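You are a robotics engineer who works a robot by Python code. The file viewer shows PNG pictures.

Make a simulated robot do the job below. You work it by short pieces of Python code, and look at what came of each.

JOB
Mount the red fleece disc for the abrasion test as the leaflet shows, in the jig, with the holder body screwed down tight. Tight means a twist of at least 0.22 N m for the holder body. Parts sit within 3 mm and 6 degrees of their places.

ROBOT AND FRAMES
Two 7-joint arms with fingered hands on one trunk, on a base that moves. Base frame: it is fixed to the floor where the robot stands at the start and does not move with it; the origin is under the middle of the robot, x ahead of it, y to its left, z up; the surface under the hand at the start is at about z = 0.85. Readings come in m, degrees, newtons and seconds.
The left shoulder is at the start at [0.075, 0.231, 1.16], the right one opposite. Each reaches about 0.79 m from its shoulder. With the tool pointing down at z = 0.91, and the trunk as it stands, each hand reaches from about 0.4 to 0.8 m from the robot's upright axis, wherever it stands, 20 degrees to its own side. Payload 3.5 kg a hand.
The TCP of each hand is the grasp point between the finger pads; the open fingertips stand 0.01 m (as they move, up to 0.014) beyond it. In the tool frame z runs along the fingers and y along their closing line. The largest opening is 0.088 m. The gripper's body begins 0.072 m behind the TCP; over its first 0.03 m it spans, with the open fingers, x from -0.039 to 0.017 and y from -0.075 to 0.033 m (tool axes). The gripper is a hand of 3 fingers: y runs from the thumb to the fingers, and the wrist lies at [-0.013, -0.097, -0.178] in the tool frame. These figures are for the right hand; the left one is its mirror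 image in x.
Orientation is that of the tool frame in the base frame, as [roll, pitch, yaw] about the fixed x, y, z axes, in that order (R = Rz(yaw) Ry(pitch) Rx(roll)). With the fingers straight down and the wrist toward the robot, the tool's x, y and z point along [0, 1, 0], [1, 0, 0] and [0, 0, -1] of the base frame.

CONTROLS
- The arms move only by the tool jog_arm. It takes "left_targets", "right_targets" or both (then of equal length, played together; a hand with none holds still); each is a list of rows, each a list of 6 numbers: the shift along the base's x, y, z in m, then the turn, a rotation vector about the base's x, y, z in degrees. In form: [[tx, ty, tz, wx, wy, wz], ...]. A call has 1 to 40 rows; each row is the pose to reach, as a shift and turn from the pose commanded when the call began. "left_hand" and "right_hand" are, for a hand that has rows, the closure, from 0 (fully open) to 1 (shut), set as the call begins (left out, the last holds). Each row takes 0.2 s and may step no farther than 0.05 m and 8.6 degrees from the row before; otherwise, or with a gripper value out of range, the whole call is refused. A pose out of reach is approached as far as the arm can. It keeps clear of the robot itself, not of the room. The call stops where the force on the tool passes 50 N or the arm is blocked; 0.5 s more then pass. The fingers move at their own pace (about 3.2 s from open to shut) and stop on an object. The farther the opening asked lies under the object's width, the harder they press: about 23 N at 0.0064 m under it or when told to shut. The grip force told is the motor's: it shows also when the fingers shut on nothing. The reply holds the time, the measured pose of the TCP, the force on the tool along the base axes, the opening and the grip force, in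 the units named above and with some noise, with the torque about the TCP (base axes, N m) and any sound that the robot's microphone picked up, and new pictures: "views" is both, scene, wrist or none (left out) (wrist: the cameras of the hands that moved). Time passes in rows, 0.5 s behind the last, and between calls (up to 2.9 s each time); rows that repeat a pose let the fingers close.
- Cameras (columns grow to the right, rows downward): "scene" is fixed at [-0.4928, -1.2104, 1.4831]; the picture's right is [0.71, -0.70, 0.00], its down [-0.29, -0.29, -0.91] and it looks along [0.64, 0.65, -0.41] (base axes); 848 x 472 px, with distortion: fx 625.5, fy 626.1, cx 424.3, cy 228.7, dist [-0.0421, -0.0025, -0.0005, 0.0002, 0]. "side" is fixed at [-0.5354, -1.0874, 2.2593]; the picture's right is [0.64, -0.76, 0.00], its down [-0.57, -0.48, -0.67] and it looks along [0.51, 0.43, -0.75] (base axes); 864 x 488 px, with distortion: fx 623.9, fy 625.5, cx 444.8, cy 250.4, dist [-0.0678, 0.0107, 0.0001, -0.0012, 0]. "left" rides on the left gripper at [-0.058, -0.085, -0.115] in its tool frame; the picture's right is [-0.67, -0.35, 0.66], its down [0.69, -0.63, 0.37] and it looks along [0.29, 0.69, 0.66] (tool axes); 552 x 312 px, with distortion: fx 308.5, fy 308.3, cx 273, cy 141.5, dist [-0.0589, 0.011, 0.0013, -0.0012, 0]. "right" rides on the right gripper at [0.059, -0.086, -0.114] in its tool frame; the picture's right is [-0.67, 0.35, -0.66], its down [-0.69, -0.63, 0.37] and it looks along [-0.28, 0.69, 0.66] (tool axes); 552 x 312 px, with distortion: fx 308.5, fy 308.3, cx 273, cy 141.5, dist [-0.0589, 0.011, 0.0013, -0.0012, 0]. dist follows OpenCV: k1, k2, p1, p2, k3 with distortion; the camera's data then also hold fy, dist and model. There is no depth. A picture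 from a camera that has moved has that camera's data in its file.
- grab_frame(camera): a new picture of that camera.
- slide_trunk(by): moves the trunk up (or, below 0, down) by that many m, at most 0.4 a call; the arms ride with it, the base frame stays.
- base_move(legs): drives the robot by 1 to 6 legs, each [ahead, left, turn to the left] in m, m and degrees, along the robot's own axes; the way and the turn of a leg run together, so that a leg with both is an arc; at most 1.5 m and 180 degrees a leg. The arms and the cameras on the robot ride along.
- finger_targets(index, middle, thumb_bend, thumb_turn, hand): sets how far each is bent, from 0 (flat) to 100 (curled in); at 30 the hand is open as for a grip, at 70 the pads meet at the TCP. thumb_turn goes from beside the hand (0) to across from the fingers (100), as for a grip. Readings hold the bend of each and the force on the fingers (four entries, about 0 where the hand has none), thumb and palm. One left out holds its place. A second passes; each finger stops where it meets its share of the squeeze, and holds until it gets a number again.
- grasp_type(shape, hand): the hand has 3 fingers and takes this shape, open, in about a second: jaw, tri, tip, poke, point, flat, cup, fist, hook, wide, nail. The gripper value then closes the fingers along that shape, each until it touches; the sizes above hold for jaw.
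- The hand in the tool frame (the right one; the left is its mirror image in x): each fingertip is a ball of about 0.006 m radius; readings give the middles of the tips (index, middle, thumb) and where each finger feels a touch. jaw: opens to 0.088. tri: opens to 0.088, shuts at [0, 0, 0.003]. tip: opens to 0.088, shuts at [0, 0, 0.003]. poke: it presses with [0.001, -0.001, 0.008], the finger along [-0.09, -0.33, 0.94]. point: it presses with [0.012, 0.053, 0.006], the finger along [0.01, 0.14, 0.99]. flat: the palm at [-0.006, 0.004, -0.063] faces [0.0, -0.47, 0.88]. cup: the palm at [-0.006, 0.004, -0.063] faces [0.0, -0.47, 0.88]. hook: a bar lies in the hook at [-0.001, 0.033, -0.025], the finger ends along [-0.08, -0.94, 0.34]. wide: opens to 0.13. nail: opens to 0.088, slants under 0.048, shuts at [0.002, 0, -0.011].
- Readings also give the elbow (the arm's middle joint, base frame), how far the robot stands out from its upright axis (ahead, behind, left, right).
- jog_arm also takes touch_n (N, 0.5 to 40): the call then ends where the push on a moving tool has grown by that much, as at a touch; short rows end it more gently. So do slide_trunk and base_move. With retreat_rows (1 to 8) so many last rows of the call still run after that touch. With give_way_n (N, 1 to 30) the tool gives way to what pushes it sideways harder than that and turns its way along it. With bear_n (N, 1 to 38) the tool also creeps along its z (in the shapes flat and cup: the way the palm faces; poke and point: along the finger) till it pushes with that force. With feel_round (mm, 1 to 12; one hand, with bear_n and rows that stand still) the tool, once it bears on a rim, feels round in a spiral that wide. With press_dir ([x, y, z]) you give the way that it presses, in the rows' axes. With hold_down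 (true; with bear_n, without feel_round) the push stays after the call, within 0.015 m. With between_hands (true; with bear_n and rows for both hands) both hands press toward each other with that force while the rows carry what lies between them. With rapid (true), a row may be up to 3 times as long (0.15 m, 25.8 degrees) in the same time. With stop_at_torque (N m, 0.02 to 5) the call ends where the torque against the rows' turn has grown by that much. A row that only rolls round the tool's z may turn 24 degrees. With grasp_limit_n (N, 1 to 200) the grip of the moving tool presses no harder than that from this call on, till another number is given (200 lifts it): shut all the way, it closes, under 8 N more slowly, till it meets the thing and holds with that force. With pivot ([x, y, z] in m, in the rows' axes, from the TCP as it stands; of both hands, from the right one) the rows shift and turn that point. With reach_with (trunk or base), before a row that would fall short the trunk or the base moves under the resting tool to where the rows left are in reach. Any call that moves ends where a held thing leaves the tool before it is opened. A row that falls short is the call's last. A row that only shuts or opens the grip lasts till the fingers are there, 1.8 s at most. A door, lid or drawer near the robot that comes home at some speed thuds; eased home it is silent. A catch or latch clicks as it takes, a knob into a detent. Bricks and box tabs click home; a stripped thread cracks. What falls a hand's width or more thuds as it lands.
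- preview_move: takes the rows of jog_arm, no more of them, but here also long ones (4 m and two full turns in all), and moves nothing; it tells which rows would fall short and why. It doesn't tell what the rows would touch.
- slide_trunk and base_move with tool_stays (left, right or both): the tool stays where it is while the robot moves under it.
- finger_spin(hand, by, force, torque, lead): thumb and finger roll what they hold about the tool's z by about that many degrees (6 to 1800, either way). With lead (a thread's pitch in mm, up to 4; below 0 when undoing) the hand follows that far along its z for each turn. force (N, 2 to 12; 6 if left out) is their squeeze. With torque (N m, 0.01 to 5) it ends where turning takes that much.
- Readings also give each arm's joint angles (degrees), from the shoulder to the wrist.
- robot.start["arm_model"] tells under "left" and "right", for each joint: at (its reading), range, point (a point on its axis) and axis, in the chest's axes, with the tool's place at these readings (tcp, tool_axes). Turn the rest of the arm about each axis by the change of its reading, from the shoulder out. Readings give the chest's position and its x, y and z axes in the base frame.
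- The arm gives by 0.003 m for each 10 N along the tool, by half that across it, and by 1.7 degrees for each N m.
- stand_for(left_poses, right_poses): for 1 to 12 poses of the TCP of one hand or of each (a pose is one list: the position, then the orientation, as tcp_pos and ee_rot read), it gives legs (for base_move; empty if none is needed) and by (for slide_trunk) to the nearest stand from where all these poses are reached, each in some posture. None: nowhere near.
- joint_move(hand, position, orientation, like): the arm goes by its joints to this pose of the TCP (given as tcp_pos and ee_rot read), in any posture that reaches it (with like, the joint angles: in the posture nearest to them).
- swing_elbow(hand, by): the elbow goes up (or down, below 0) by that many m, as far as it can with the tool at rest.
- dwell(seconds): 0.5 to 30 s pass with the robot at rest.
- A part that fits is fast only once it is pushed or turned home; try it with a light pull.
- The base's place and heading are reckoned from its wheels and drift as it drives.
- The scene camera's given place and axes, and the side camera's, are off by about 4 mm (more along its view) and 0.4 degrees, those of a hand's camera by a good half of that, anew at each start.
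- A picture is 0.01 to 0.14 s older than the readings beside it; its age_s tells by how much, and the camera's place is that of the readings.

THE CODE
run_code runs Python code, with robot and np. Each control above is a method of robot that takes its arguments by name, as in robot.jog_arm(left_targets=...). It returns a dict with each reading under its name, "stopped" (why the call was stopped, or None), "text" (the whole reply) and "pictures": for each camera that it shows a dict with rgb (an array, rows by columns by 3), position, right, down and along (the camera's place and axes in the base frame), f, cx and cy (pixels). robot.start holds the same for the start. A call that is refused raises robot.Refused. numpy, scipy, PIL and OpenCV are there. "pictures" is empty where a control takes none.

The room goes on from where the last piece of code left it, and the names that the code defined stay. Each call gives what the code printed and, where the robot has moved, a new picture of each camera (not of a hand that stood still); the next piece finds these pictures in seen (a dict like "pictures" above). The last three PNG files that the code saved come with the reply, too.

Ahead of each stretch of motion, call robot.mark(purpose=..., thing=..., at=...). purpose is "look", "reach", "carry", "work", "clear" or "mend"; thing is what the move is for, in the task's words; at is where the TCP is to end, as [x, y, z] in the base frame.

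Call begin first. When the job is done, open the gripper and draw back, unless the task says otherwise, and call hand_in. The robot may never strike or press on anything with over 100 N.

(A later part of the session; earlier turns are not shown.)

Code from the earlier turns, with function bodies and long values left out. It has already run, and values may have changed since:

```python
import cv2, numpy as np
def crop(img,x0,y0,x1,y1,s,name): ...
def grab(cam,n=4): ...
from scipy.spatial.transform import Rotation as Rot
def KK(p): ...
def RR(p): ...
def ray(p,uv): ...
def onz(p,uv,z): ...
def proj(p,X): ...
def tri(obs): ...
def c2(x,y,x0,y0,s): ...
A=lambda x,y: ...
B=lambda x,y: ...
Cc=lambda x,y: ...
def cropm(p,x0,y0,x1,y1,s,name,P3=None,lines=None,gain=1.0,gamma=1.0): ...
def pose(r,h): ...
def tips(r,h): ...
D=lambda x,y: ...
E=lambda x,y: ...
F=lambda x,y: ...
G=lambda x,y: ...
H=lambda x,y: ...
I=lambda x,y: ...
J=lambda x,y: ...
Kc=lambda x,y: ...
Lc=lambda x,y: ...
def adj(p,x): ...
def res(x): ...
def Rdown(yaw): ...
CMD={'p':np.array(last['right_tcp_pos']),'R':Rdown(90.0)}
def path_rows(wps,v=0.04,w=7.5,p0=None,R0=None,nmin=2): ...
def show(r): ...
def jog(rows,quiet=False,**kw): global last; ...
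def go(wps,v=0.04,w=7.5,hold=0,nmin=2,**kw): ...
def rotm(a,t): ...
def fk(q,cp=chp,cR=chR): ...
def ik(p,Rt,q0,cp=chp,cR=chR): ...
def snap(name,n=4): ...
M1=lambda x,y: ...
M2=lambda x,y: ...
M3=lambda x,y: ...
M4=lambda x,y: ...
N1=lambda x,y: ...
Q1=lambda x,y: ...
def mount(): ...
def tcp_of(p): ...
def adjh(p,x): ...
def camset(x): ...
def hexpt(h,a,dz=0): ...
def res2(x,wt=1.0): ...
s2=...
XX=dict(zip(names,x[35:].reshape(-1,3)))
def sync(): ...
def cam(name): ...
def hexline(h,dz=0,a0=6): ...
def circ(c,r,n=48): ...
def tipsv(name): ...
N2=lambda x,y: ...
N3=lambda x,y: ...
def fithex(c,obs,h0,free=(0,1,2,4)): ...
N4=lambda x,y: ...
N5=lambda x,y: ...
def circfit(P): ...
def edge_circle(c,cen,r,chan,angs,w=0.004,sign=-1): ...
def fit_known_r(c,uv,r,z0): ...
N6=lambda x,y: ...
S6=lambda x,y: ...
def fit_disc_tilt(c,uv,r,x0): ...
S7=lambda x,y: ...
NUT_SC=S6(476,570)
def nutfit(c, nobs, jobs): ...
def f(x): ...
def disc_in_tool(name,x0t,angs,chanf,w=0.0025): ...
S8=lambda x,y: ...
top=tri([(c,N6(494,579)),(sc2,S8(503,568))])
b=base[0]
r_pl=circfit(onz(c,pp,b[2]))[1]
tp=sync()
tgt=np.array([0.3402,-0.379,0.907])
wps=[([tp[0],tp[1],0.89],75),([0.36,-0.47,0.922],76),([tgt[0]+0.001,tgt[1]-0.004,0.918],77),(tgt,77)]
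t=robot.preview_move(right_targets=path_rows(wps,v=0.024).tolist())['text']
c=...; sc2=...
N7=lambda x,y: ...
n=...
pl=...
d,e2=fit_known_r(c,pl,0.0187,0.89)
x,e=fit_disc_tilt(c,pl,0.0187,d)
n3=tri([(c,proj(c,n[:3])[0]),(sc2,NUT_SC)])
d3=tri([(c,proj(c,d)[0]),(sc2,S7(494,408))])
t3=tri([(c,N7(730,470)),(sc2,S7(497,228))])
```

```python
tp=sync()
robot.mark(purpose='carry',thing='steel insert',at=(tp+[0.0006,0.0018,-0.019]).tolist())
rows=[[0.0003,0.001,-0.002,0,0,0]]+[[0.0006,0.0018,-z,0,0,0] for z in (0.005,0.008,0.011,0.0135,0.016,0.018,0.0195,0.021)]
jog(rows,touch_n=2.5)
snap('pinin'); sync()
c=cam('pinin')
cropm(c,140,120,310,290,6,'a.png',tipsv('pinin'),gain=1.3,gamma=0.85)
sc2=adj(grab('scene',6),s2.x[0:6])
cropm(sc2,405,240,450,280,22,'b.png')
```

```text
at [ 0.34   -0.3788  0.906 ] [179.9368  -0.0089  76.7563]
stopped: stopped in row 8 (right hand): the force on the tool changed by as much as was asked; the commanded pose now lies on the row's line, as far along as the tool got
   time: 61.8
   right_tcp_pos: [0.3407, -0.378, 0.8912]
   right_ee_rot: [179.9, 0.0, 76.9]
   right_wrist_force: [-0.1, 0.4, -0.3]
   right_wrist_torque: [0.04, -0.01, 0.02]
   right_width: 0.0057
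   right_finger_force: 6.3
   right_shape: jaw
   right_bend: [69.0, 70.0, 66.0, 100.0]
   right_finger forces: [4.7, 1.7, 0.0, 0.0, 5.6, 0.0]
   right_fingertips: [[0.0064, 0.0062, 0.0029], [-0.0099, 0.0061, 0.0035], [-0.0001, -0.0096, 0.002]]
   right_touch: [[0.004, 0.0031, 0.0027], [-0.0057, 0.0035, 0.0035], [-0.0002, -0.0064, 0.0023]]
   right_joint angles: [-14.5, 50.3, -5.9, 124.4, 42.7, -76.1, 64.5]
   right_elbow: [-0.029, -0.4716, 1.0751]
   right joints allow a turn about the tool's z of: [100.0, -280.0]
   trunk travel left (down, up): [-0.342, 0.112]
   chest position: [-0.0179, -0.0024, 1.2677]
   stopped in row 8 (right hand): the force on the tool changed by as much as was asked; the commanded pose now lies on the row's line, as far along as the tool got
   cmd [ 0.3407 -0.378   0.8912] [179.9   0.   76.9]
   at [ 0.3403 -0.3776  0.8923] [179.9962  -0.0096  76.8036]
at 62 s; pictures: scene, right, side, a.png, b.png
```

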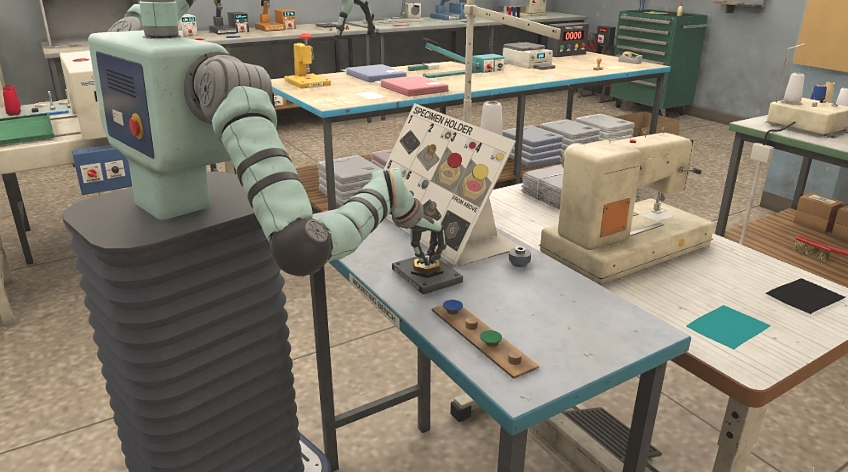

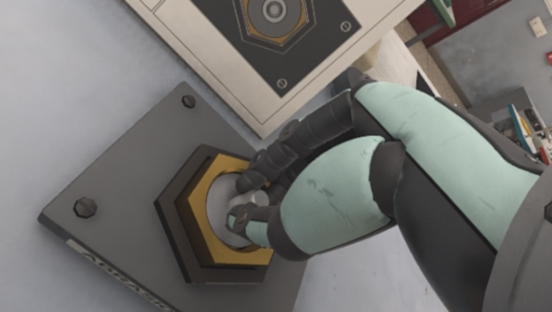

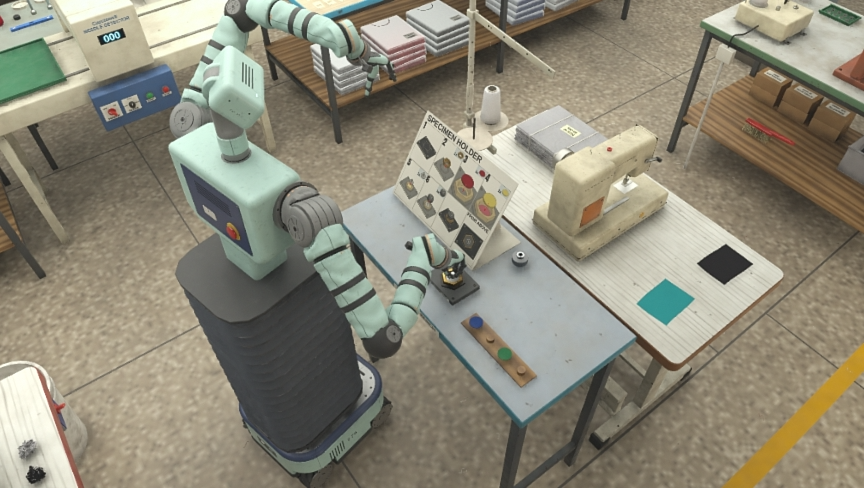

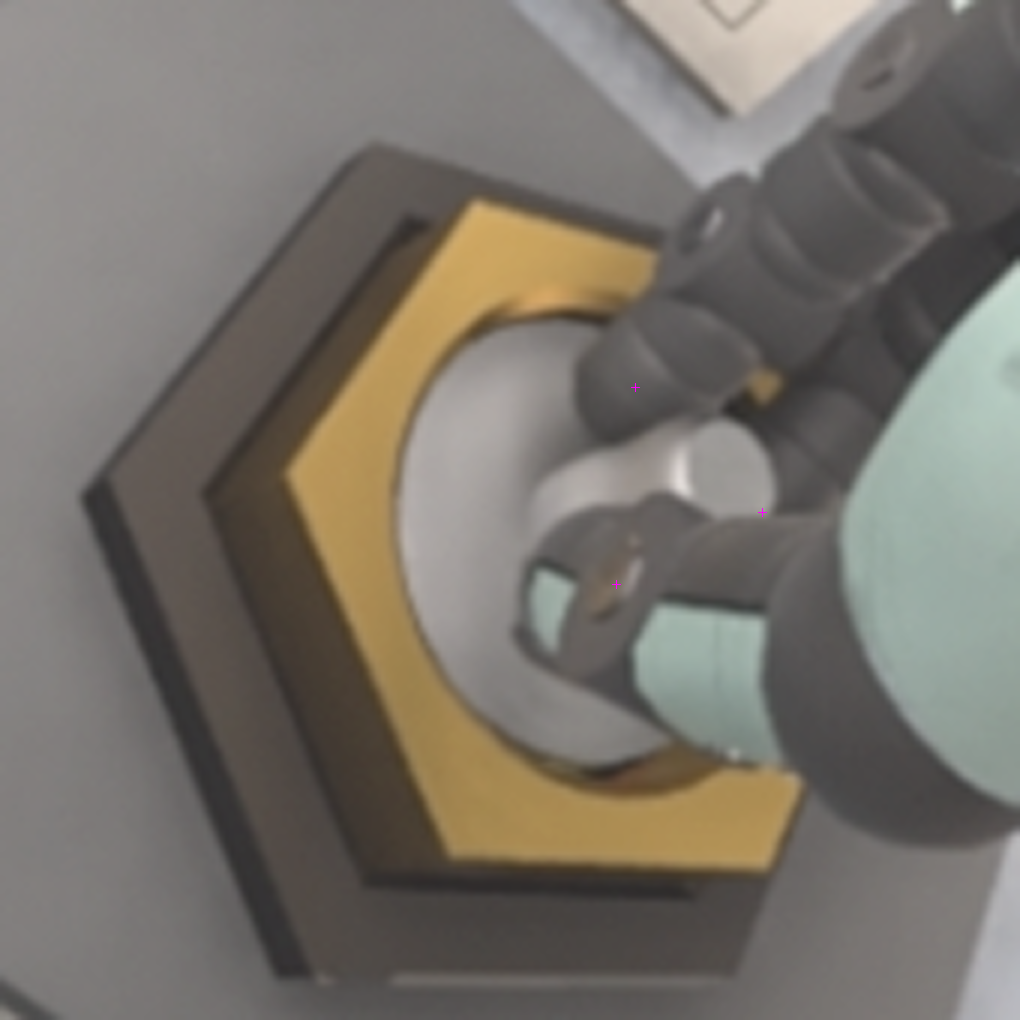

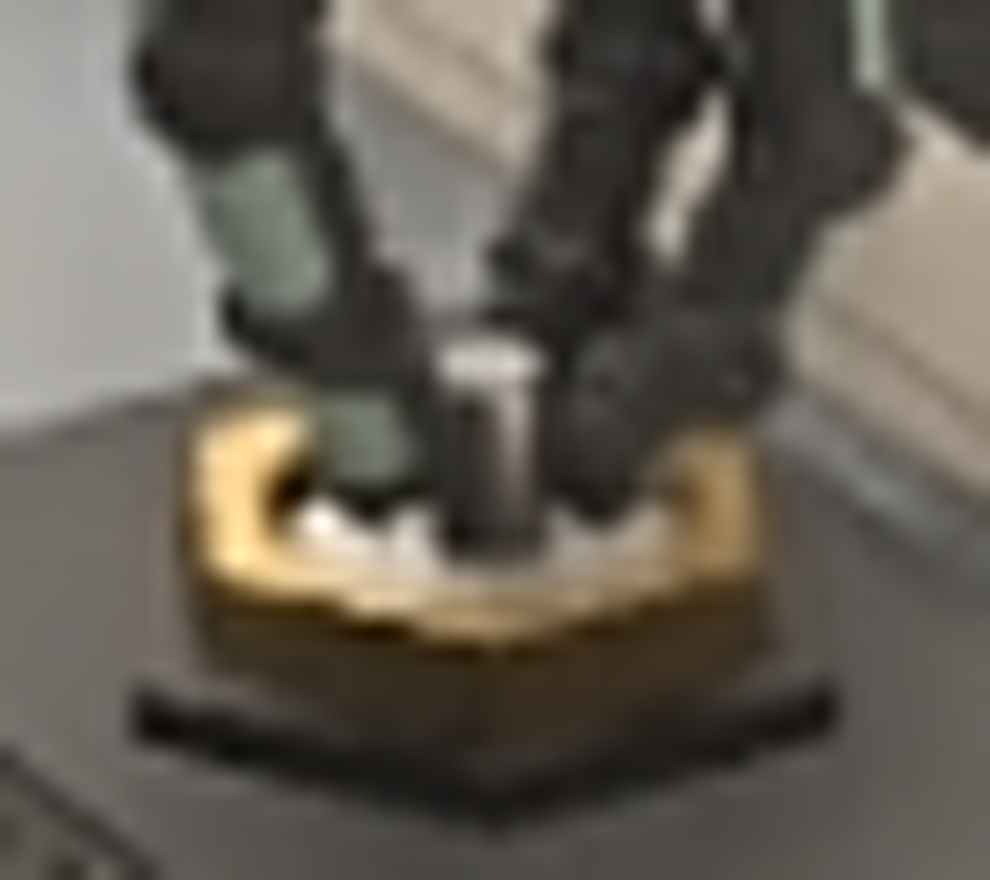

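```python
tp=sync()
robot.mark(purpose='clear',thing='steel insert',at=(tp+[0,0,0.035]).tolist())
rows=[[0,0,z,0,0,0] for z in (0,0.002,0.008,0.018,0.029,0.035)]
jog(rows,right_hand=0.79)
snap('pinleft'); sync()
c=cam('pinleft')
cropm(c,120,140,290,310,6,'a.png',None,gain=1.3,gamma=0.85)
sc2=adj(grab('scene',6),s2.x[0:6])
cropm(sc2,405,240,450,280,22,'b.png')
cropm(sc2,498,238,543,278,22,'c.png',gain=1.2,gamma=0.8)
```

```text
at [ 0.3403 -0.3776  0.8923] [179.9962  -0.0096  76.8036]
stopped: None
   time: 64.2
   right_tcp_pos: [0.3391, -0.3764, 0.9274]
   right_ee_rot: [179.8, -0.1, 76.9]
   right_wrist_force: [-0.6, -0.1, 0.9]
   right_wrist_torque: [-0.01, 0.02, -0.01]
   right_width: 0.0174
   right_finger_force: 0.1
   right_shape: jaw
   right_bend: [61.0, 62.0, 62.0, 100.0]
   right_finger forces: [0.0, 0.1, 0.0, 0.0, 0.0, 0.0]
   right_fingertips: [[0.0071, 0.0157, 0.0038], [-0.0085, 0.0155, 0.003], [-0.0005, -0.0156, 0.0026]]
   right_joint angles: [-14.2, 53.4, -2.4, 129.3, 49.2, -82.3, 67.9]
   right_elbow: [-0.0211, -0.4787, 1.089]
   right joints allow a turn about the tool's z of: [100.0, -290.0]
   trunk travel left (down, up): [-0.342, 0.112]
   chest position: [-0.0181, -0.0022, 1.2677]
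   cmd [ 0.3403 -0.3776  0.9273] [179.9962  -0.0096  76.8036]
   at [ 0.3405 -0.3763  0.9282] [179.9266  -0.124   76.8745]
at 64 s; pictures: scene, right, side, a.png, b.png, c.png
```

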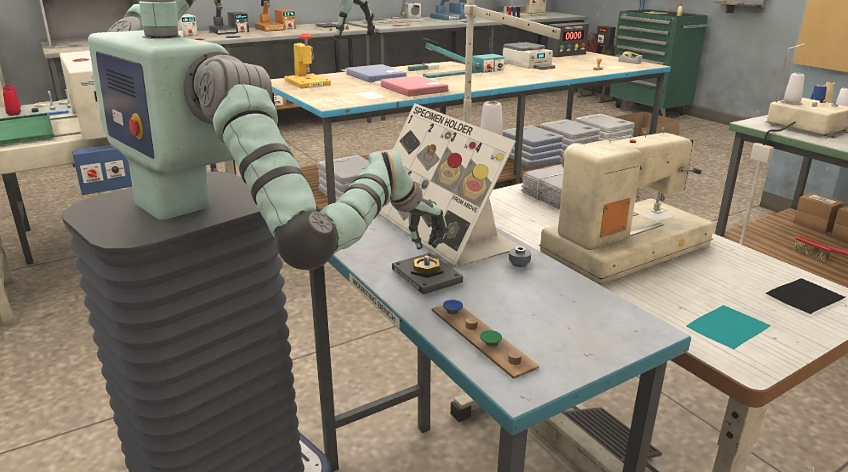

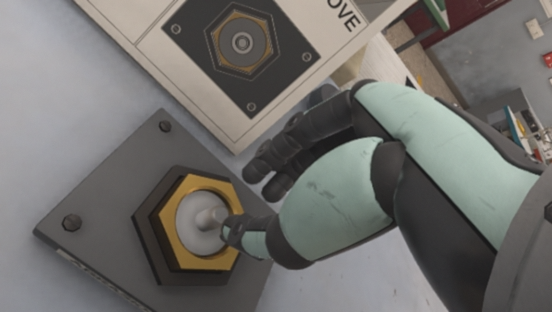

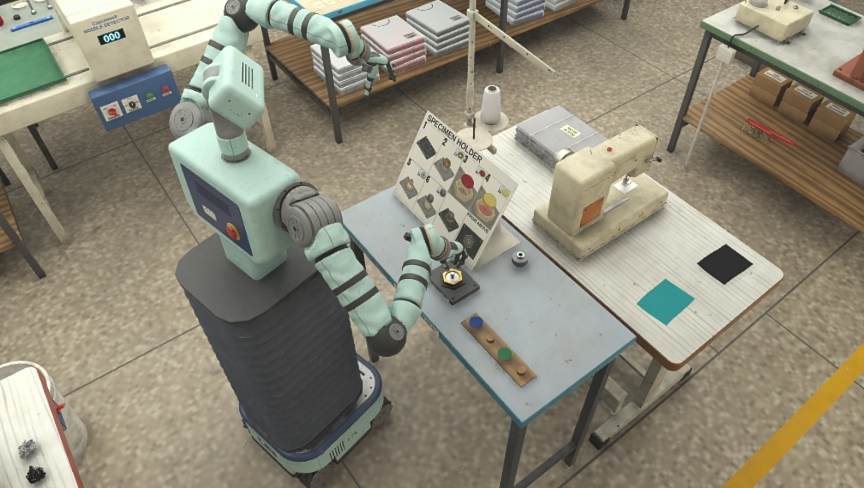

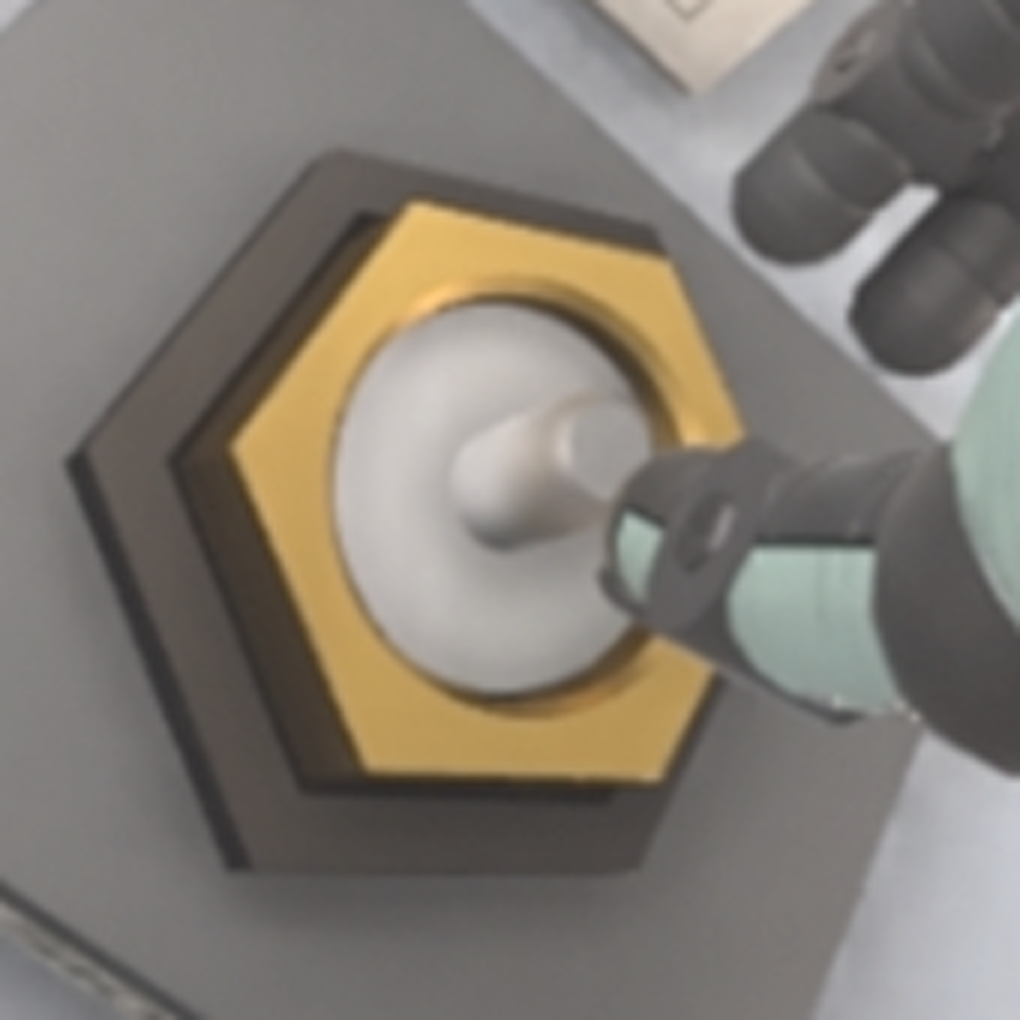

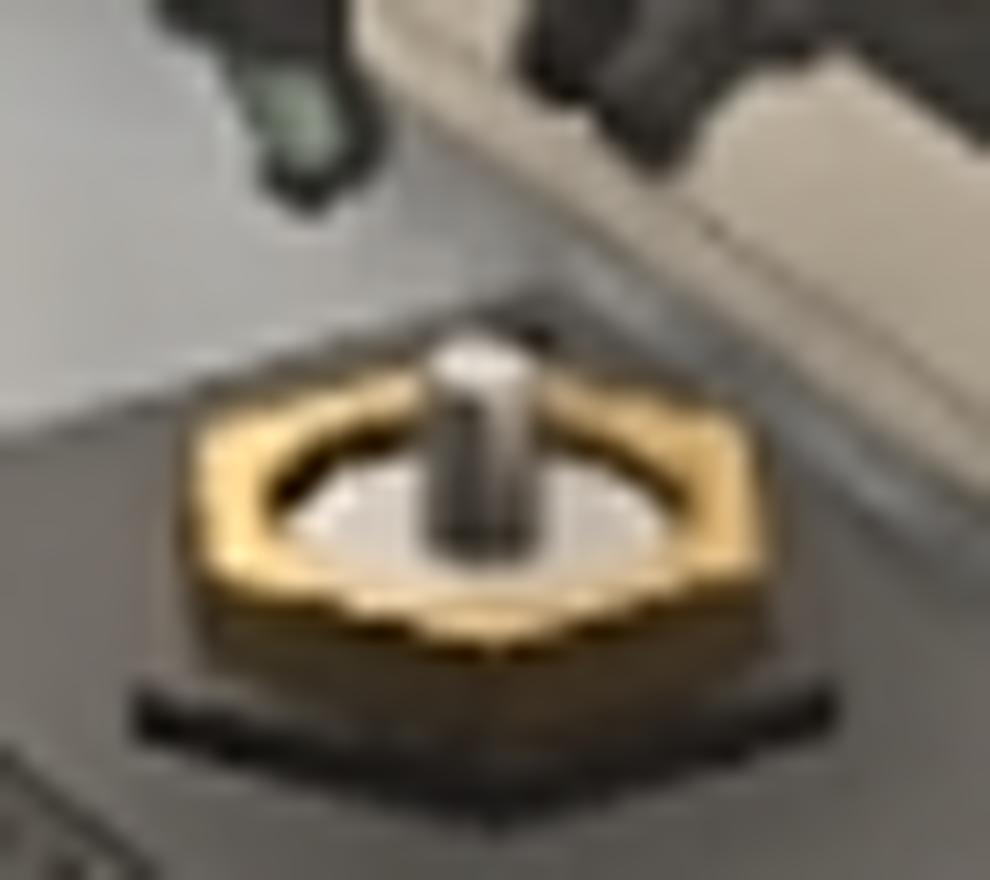

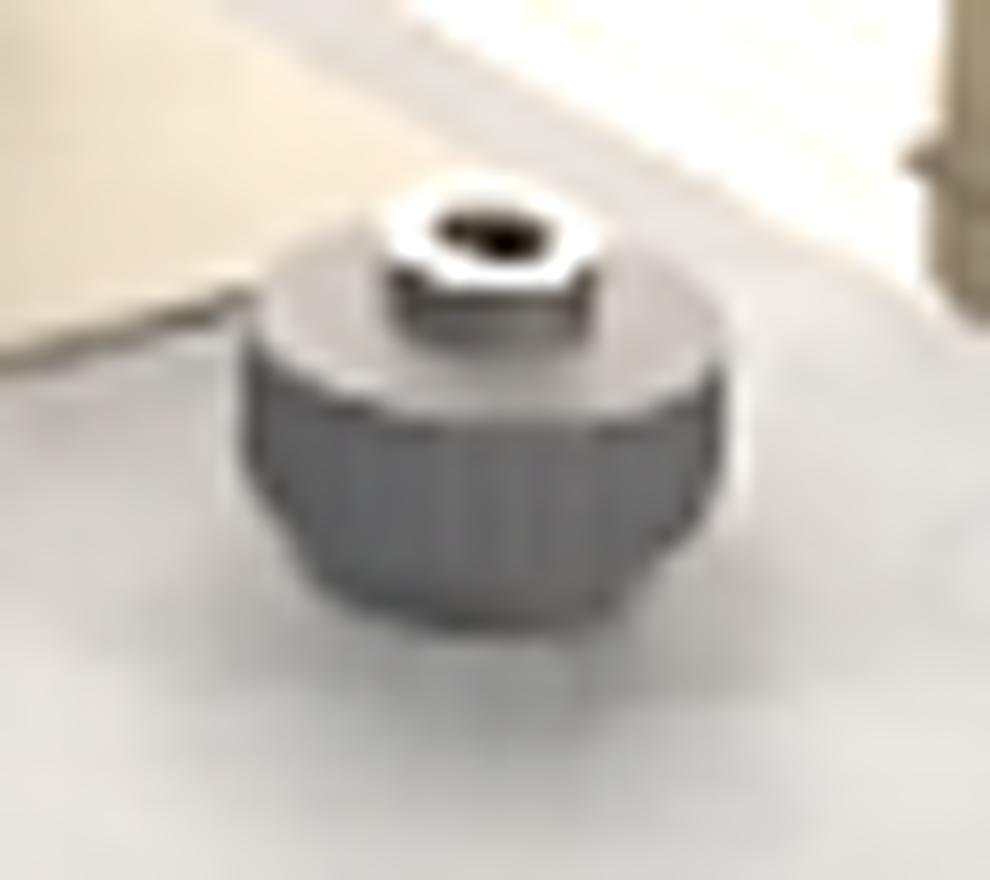

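```python
N8=lambda x,y:c2(x,y,120,140,6); S9=lambda x,y:c2(x,y,498,238,22)
n,e=nutfit(c,[(N8(413,200),47),(N8(231,447),107),(N8(367,769),167),(N8(661,782),227),(N8(668,262),-13)],[(N8(334,146),47),(N8(83,450),107),(N8(252,868),167),(N8(638,874),227)]); print(n,e)
pl=[N8(490,302),N8(560,318),N8(620,370),N8(430,318),N8(505,692),N8(570,680),N8(625,637),N8(440,668)]
d,e2=fit_known_r(c,pl,0.0187,0.878); print('plate',d-n[:3],e2)
for dz in (0.003,0.004,0.005,0.006): cc=circfit(onz(c,pl,n[2]-dz)); print(dz,cc[0]-n[:3],cc[1:])
n3=tri([(c,proj(c,n[:3])[0]),(sc2,NUT_SC)]); t3=tri([(c,N8(610,450)),(sc2,S7(482,361))]); print('pin top rel',t3[0]-n3[0],n3)
PIN_REL=t3[0]-n3[0]
cropm(c,140,160,260,280,8,'a.png',None,[circ(n[:3]-[0,0,0.0045],0.0187),circ(n[:3],0.0212),circ(n[:3]+[0,0,0.0145],0.0045),hexline(np.r_[n[:3],0.0302,n[3]],0,47)],gain=1.3,gamma=0.85)
bt=np.array([0.5295,-0.4805,0.885])
cropm(sc2,498,238,543,278,22,'c.png',None,[circ(bt,0.011),circ(bt-[0,0,0.008],0.024),circ(bt-[0,0,0.024],0.024),circ(bt-[0,0,0.034],0.0195)],gain=1.2,gamma=0.8)
cropm(cam('atred'),215,5,295,75,13,'b.png',gain=1.2)
for y in (60,77,90,110):
    wps=[([0.38,-0.45,0.935],(77*2+y)/3),([0.47,-0.485,0.93],y),([0.529,-0.48,0.905],y),([0.529,-0.48,0.872],y)]
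    print(y,robot.preview_move(right_targets=path_rows(wps).tolist())['text'].split('\n')[0])
```

```text
[ 0.3394 -0.3779  0.8849  0.5767] 0.22996714798026044
plate [ 0.0002  0.0007 -0.0033] 0.13909256369934625
0.003 [ 0.0001  0.0008 -0.003 ] (np.float64(0.018614999953780454), np.float64(0.0002177183966389226))
0.004 [ 0.0005  0.0003 -0.004 ] (np.float64(0.018730163938370053), np.float64(0.00021906533825253406))
0.005 [ 0.0009 -0.0001 -0.005 ] (np.float64(0.018845327922957518), np.float64(0.00022041227986616734))
0.006 [ 0.0013 -0.0006 -0.006 ] (np.float64(0.018960491907550944), np.float64(0.00022175922147978756))
pin top rel [0.0007 0.0007 0.0149] (array([ 0.3398, -0.3789,  0.881 ]), array([0.0012, 0.0012]))
60 every row is in reach
77 every row is in reach
90 every row is in reach
110 every row is in reach
at 64 s; pictures: scene, side, a.png, c.png, b.png
```

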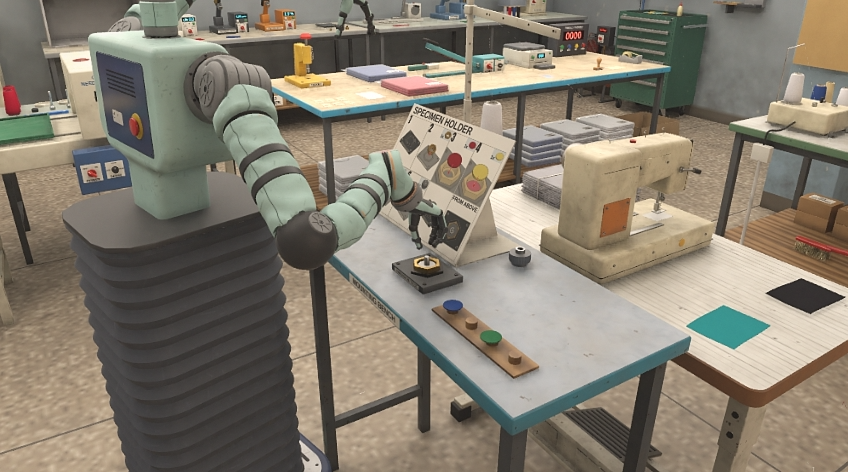

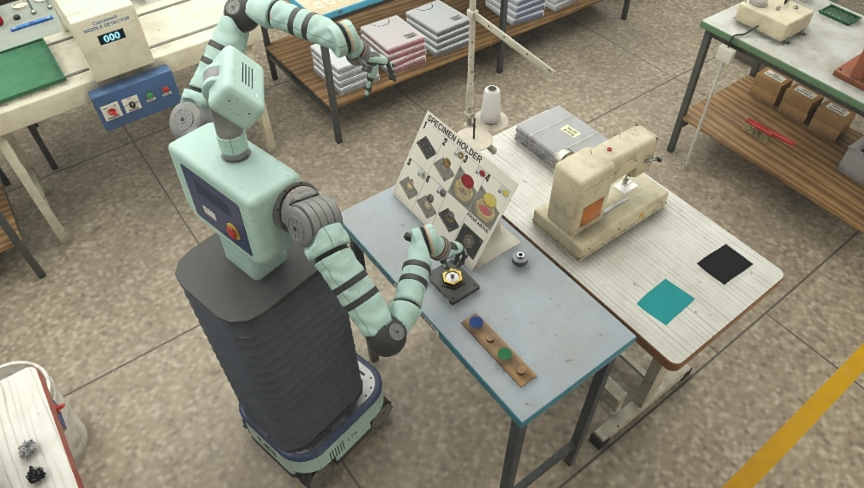

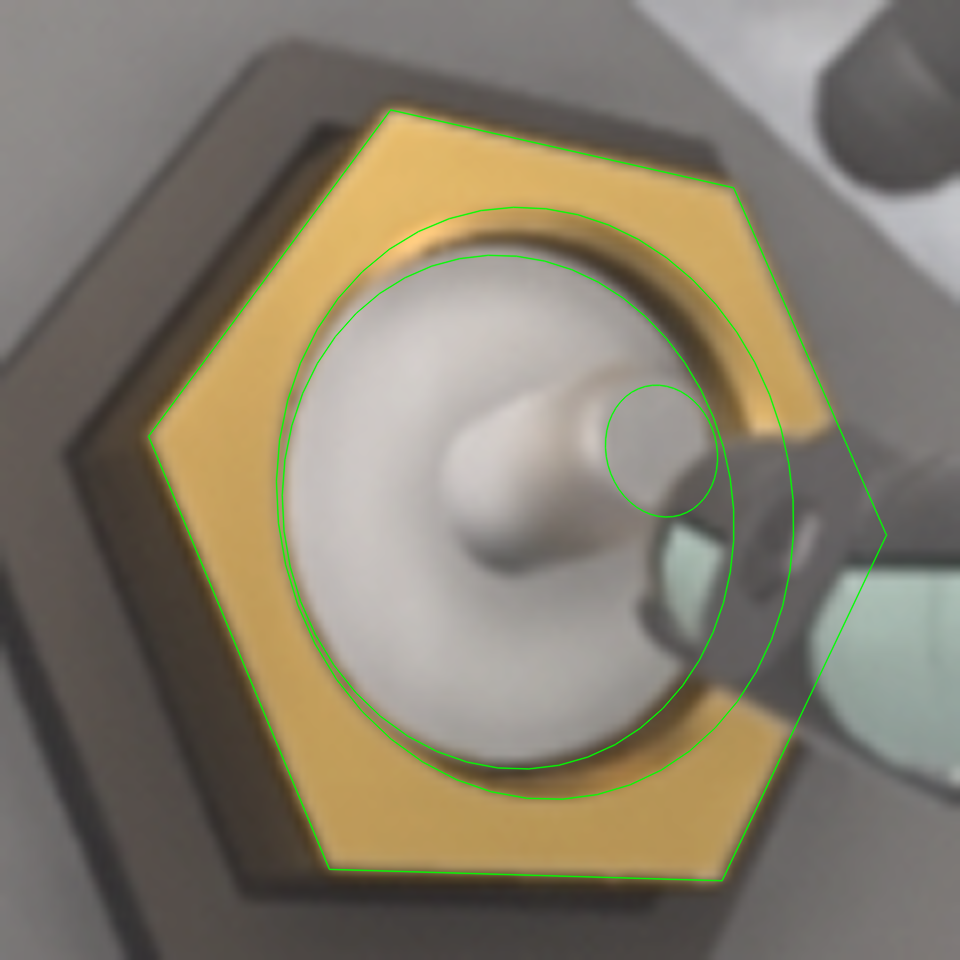

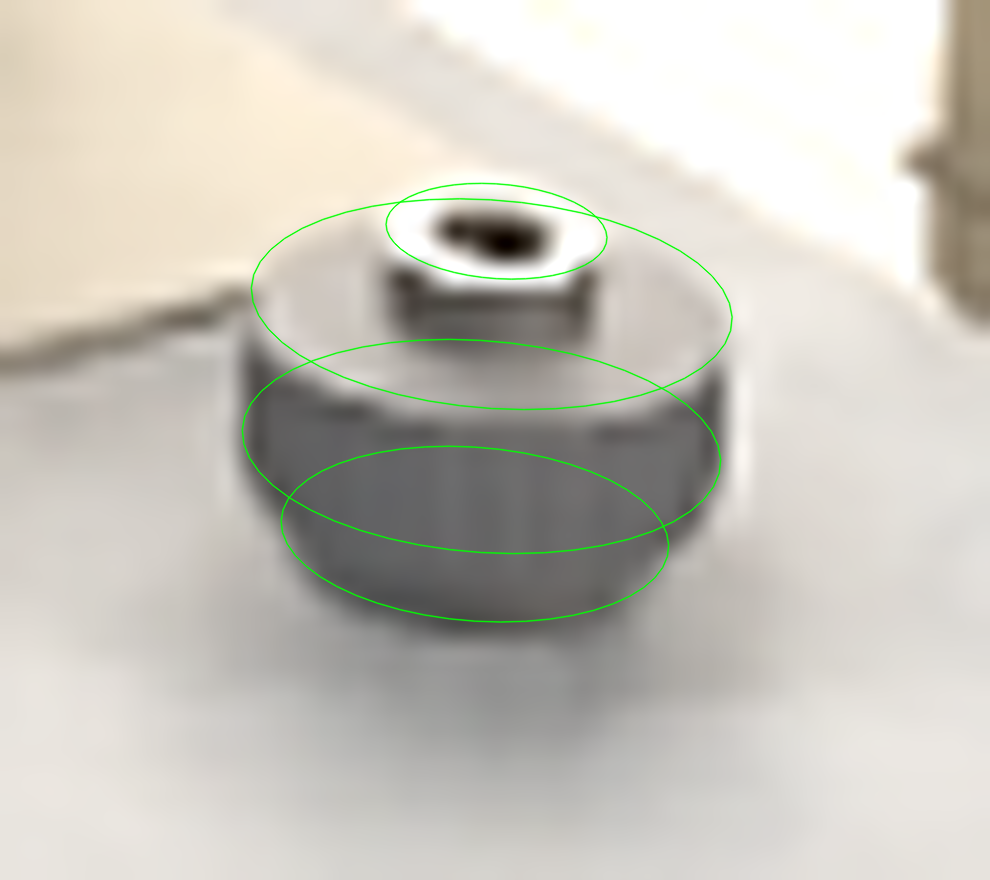

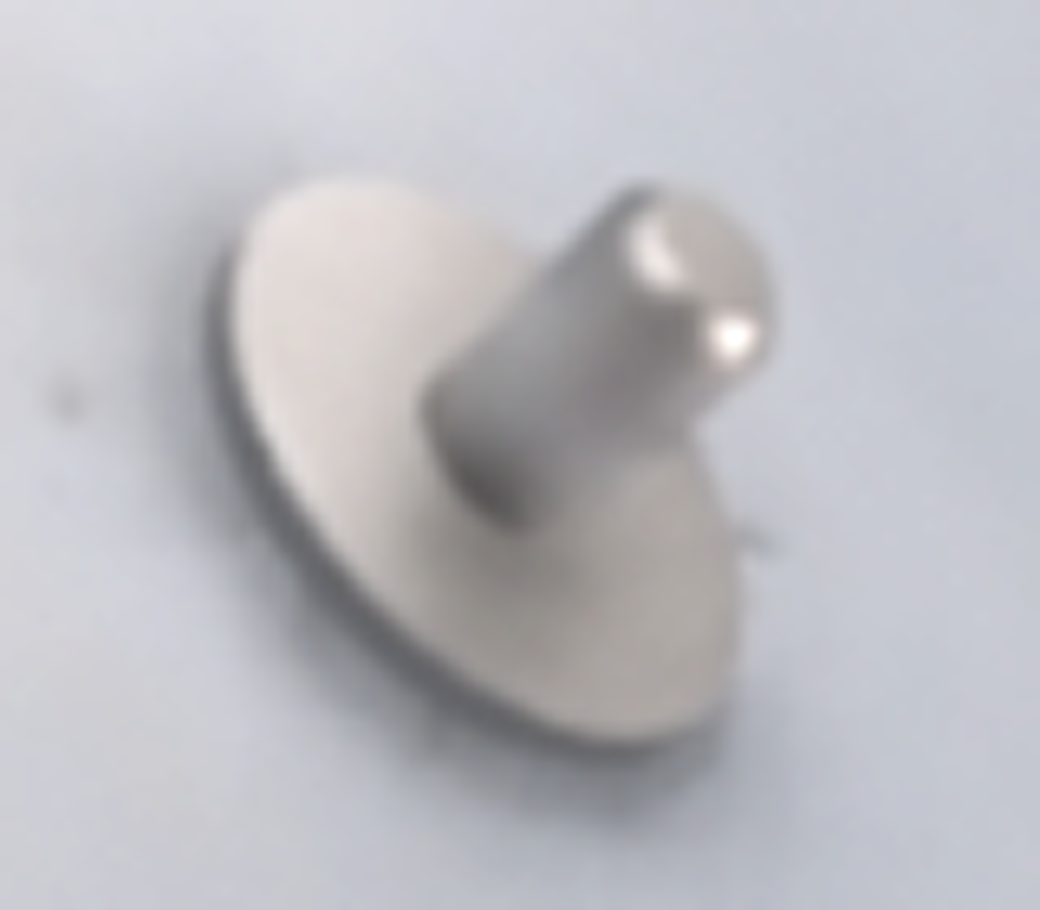

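```python
LB=XX['leafBR'];LU=XX['leafTR']-LB;LV=XX['leafBL']-LB
def dleaf(P3):
    d=P3-LB; a=np.clip(d@LU/(LU@LU),0,1); b_=np.clip(d@LV/(LV@LV),0,1)
    return np.linalg.norm(d-np.outer(a,LU)-np.outer(b_,LV),axis=1)
HAND=[([0.005,0.04,0.003],0.009),([-0.009,0.04,0.003],0.009),([0.01,0.05,-0.04],0.013),([-0.013,0.05,-0.04],0.013),([0,-0.04,0.002],0.011),([-0.01,0.0,-0.085],0.04),([-0.012,-0.05,-0.11],0.05),([-0.013,-0.097,-0.178],0.06),([0.059,-0.086,-0.114],0.03)]
HP=np.array([h[0] for h in HAND]);HR=np.array([h[1] for h in HAND])
def clearance(rows):
    m=[]
    for rw in rows:
        R=Rot.from_rotvec(rw[3:],degrees=True)*CMD['R']; m.append(dleaf(CMD['p']+rw[:3]+R.apply(HP))-HR)
    m=np.array(m); return np.round(m.min(0),3)
sync()
wps=[([0.375,-0.465,0.932],95),([0.465,-0.50,0.925],113),([0.5295,-0.4805,0.908],117)]
rows=path_rows(wps+[([0.5295,-0.4805,0.872],117)],v=0.03)
print(clearance(rows)); t=robot.preview_move(right_targets=rows.tolist())['text']; print(t)
if 'every row' in t and clearance(rows).min()>0.02:
    robot.mark(purpose='reach',thing='holder body',at=[0.5295,-0.4805,0.872])
    go(wps,v=0.03,right_hand=0.22,hold=1)
    snap('overbody'); sync()
    c=cam('overbody')
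    cropm(c,140,120,310,290,6,'a.png',tipsv('overbody'),gain=1.3,gamma=0.85)
    sc2=adj(grab('scene',6),s2.x[0:6])
    cropm(sc2,488,213,553,278,15,'b.png',tipsv('overbody'),gain=1.2,gamma=0.8)
```

```text
at [ 0.3405 -0.3763  0.9282] [179.9266  -0.124   76.8745]
[0.05  0.055 0.044 0.063 0.092 0.043 0.047 0.074 0.047]
every row is in reach
right fingertips at the last pose, as now bent (base frame): [[0.539, -0.469, 0.866], [0.546, -0.483, 0.867], [0.514, -0.489, 0.867]]
stopped: None
   time: 66.7
   right_tcp_pos: [0.5282, -0.4808, 0.9068]
   right_ee_rot: [-179.6, 0.1, 117.0]
   right_wrist_force: [-0.1, 0.6, -0.1]
   right_wrist_torque: [-0.04, 0.0, 0.02]
   right_width: 0.0705
   right_finger_force: 0.1
   right_shape: jaw
   right_bend: [39.0, 39.0, 38.0, 99.0]
   right_finger forces: [0.0, 0.0, 0.1, 0.1, 0.0, 0.0]
   right_fingertips: [[0.005, 0.0399, 0.0037], [-0.0088, 0.0405, 0.003], [0.0008, -0.0413, 0.003]]
   right_joint angles: [29.2, 54.1, -15.2, 58.2, 99.8, -66.9, -26.0]
   right_elbow: [0.1694, -0.4676, 1.1226]
   right joints allow a turn about the tool's z of: [150.0, -30.0]
   trunk travel left (down, up): [-0.342, 0.112]
   chest position: [-0.0171, -0.0026, 1.2678]
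   cmd [ 0.5295 -0.4805  0.908 ] [180.   0. 117.]
   at [ 0.5299 -0.4806  0.9066] [-179.726    -0.0127  116.9399]
at 67 s; pictures: scene, right, side, a.png, b.png
```

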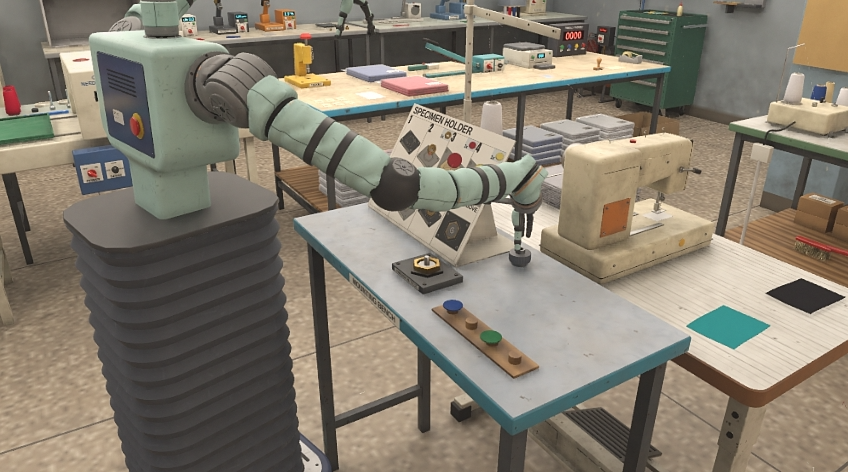

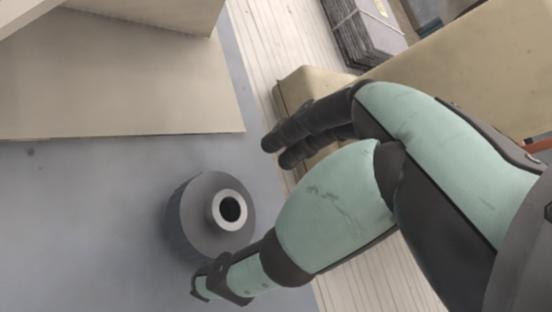

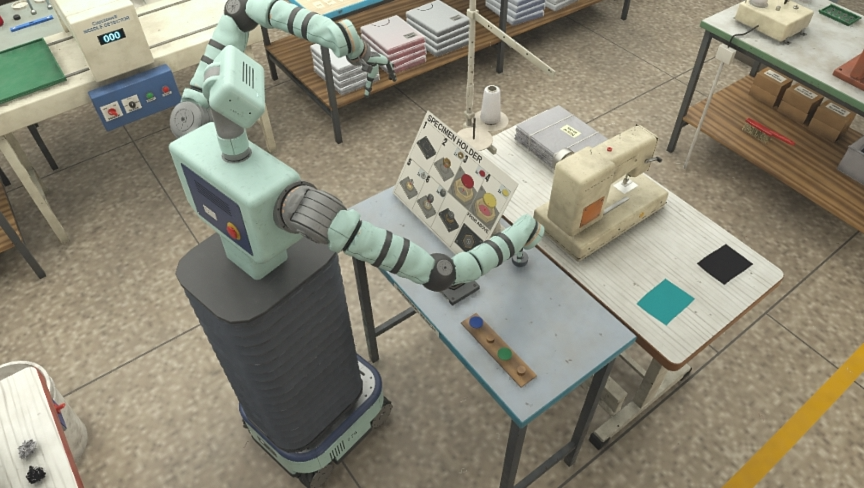

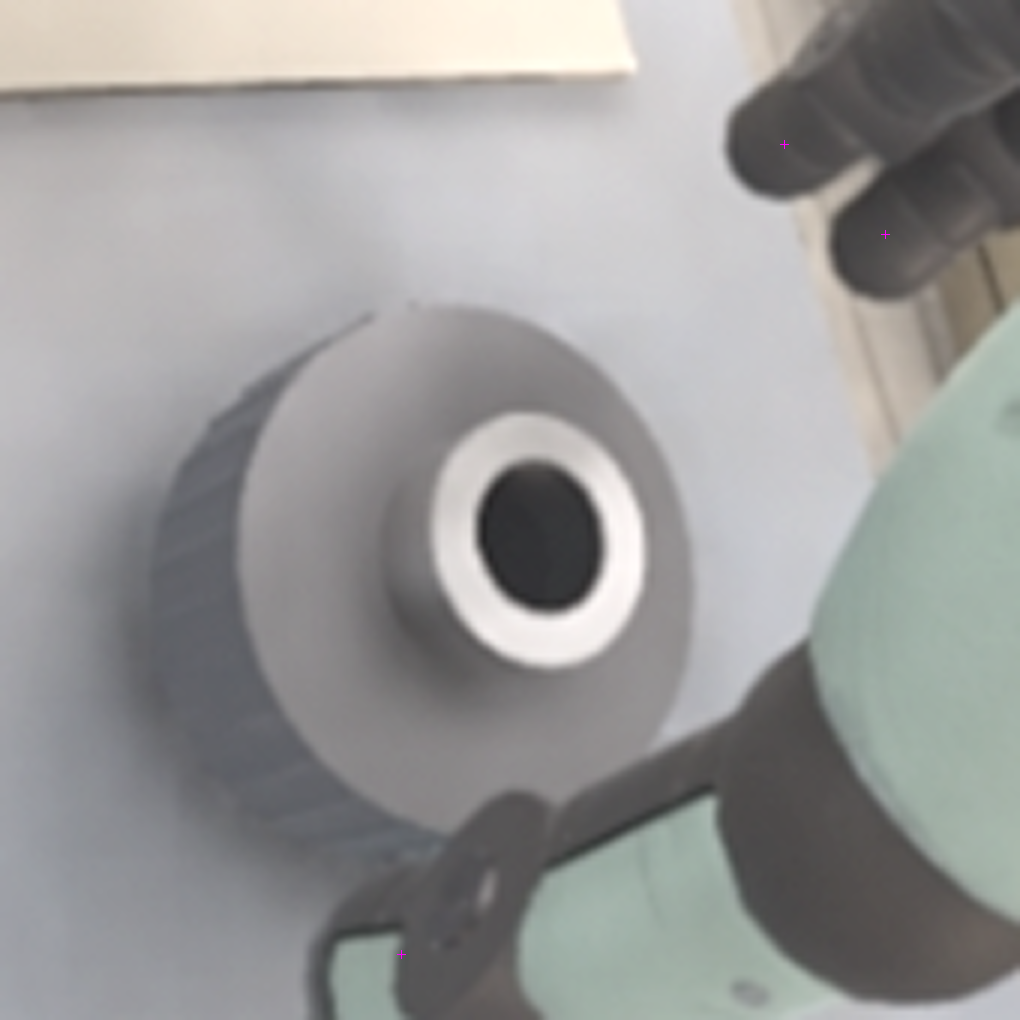

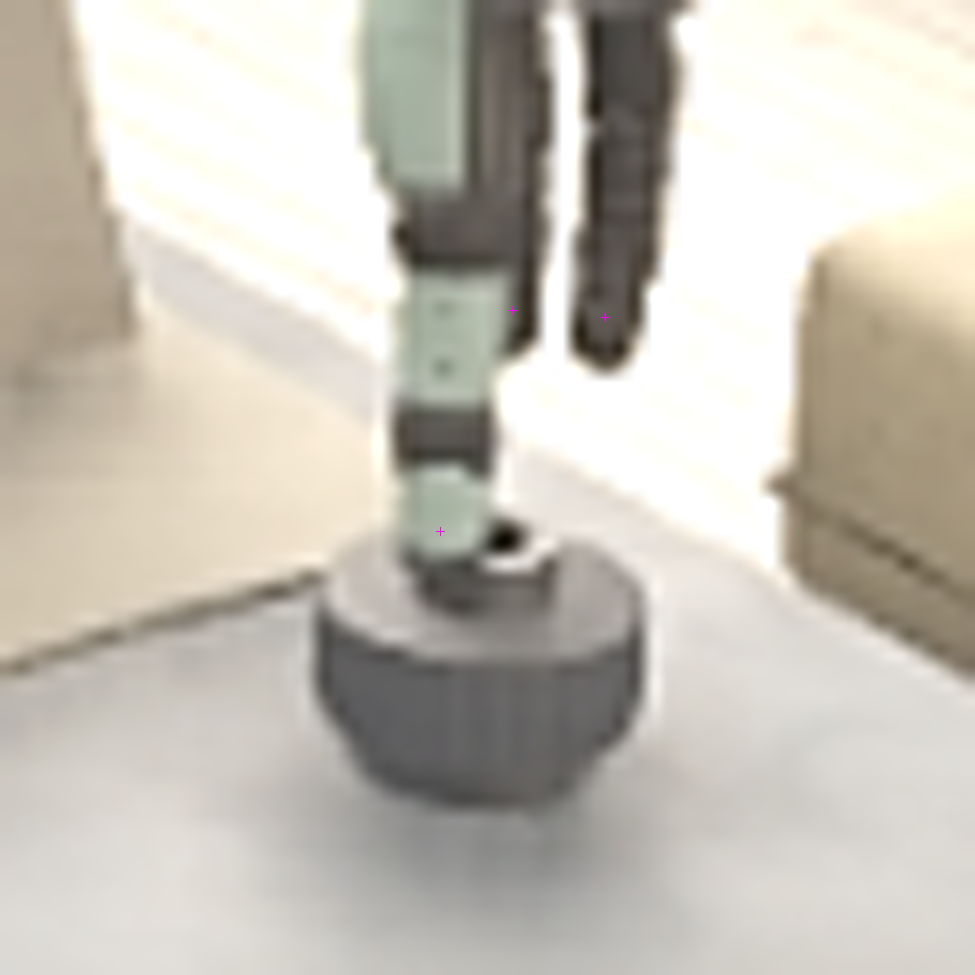

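```python
bt=tri([(c,N7(540,535)),(sc2,S9(493,237))]); print(bt); bt=bt[0]
im=c['rgb'].astype(float).mean(2)
uv,g=edge_circle(c,bt,0.011,im,np.arange(0,360,15),w=0.002); boss=circfit(onz(c,uv,bt[2])); print('boss',boss)
uv,g=edge_circle(c,bt,0.0065,im,np.arange(0,360,15),w=0.002,sign=1); hole=circfit(onz(c,uv,bt[2])); print('hole',hole)
kn=[N7(440,304),N7(540,330),N7(625,400),N7(680,500),N7(695,600),N7(672,715),N7(420,822),N7(330,765),N7(262,660),N7(238,550),N7(256,440),N7(310,355)]
for dz in (0.007,0.008,0.009): print(dz,circfit(onz(c,kn,bt[2]-dz)))
kb=[N7(210,425),N7(165,490),N7(150,580),N7(165,700),N7(235,812),N7(310,862)]
for dz in (0.022,0.024,0.026): print(dz,np.linalg.norm(onz(c,kb,bt[2]-dz)[:,:2]-boss[0][:2],axis=1))
```

```text
(array([ 0.5308, -0.4801,  0.8842]), array([0.0008, 0.0008]))
boss (array([ 0.5317, -0.4808,  0.8842]), np.float64(0.011341847378271088), np.float64(7.303206547262992e-05))
hole (array([ 0.5318, -0.4807,  0.8842]), np.float64(0.006900209656123892), np.float64(5.717428605535463e-05))
0.007 (array([ 0.5302, -0.4805,  0.8772]), np.float64(0.02419080297077231), np.float64(0.00024200548773595717))
0.008 (array([ 0.5309, -0.4806,  0.8762]), np.float64(0.024357526423946778), np.float64(0.00024367339395021693))
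0.009 (array([ 0.5316, -0.4807,  0.8752]), np.float64(0.024524249877126834), np.float64(0.00024534130016448403))
0.022 [0.0257 0.0268 0.0269 0.0275 0.0277 0.0276]
0.024 [0.0253 0.0261 0.026  0.0266 0.027  0.027 ]
0.026 [0.0249 0.0255 0.0252 0.0257 0.0262 0.0265]
at 67 s; pictures: none, as the robot has not moved
```

```python
sync()
tg=np.array([0.5316,-0.4792,0.8712])
robot.mark(purpose='reach',thing='holder body',at=tg.tolist())
go([(tg+[0,0,0.02],117),(tg,117)],v=0.01,right_hand=0.27,hold=1,grasp_limit_n=14)
snap('atbody'); tp=sync()
c=cam('atbody')
cropm(c,150,110,320,280,6,'a.png',tipsv('atbody'),[circ([0.5316,-0.4807,0.8752],0.0245),circ(boss[0],boss[1])],gain=1.3,gamma=0.85)
sc2=adj(grab('scene',6),s2.x[0:6])
cropm(sc2,488,213,553,278,15,'b.png',tipsv('atbody'),gain=1.2,gamma=0.8)
```

```text
at [ 0.5299 -0.4806  0.9066] [-179.726    -0.0127  116.9399]
stopped: None
   time: 68.3
   right_tcp_pos: [0.5304, -0.4817, 0.87]
   right_ee_rot: [179.8, 0.0, 117.4]
   right_wrist_force: [0.1, -0.5, 0.4]
   right_wrist_torque: [0.03, -0.03, 0.01]
   right_width: 0.0623
   right_finger_force: 0.1
   right_shape: jaw
   right_bend: [41.0, 41.0, 42.0, 99.0]
   right_finger forces: [0.0, 0.0, 0.0, 0.0, 0.0, 0.0]
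   right_fingertips: [[0.0055, 0.0377, 0.0026], [-0.009, 0.0378, 0.0019], [-0.0003, -0.0401, 0.0023]]
   right_joint angles: [30.3, 49.7, -14.6, 50.5, 99.4, -64.2, -34.1]
   right_elbow: [0.1772, -0.4492, 1.1119]
   right joints allow a turn about the tool's z of: [140.0, -20.0]
   trunk travel left (down, up): [-0.342, 0.112]
   chest position: [-0.0171, -0.0027, 1.2678]
   cmd [ 0.5316 -0.4792  0.8712] [180.   0. 117.]
   at [ 0.5311 -0.4803  0.8702] [179.806   -0.2231 117.3045]
at 68 s; pictures: scene, right, side, a.png, b.png
```

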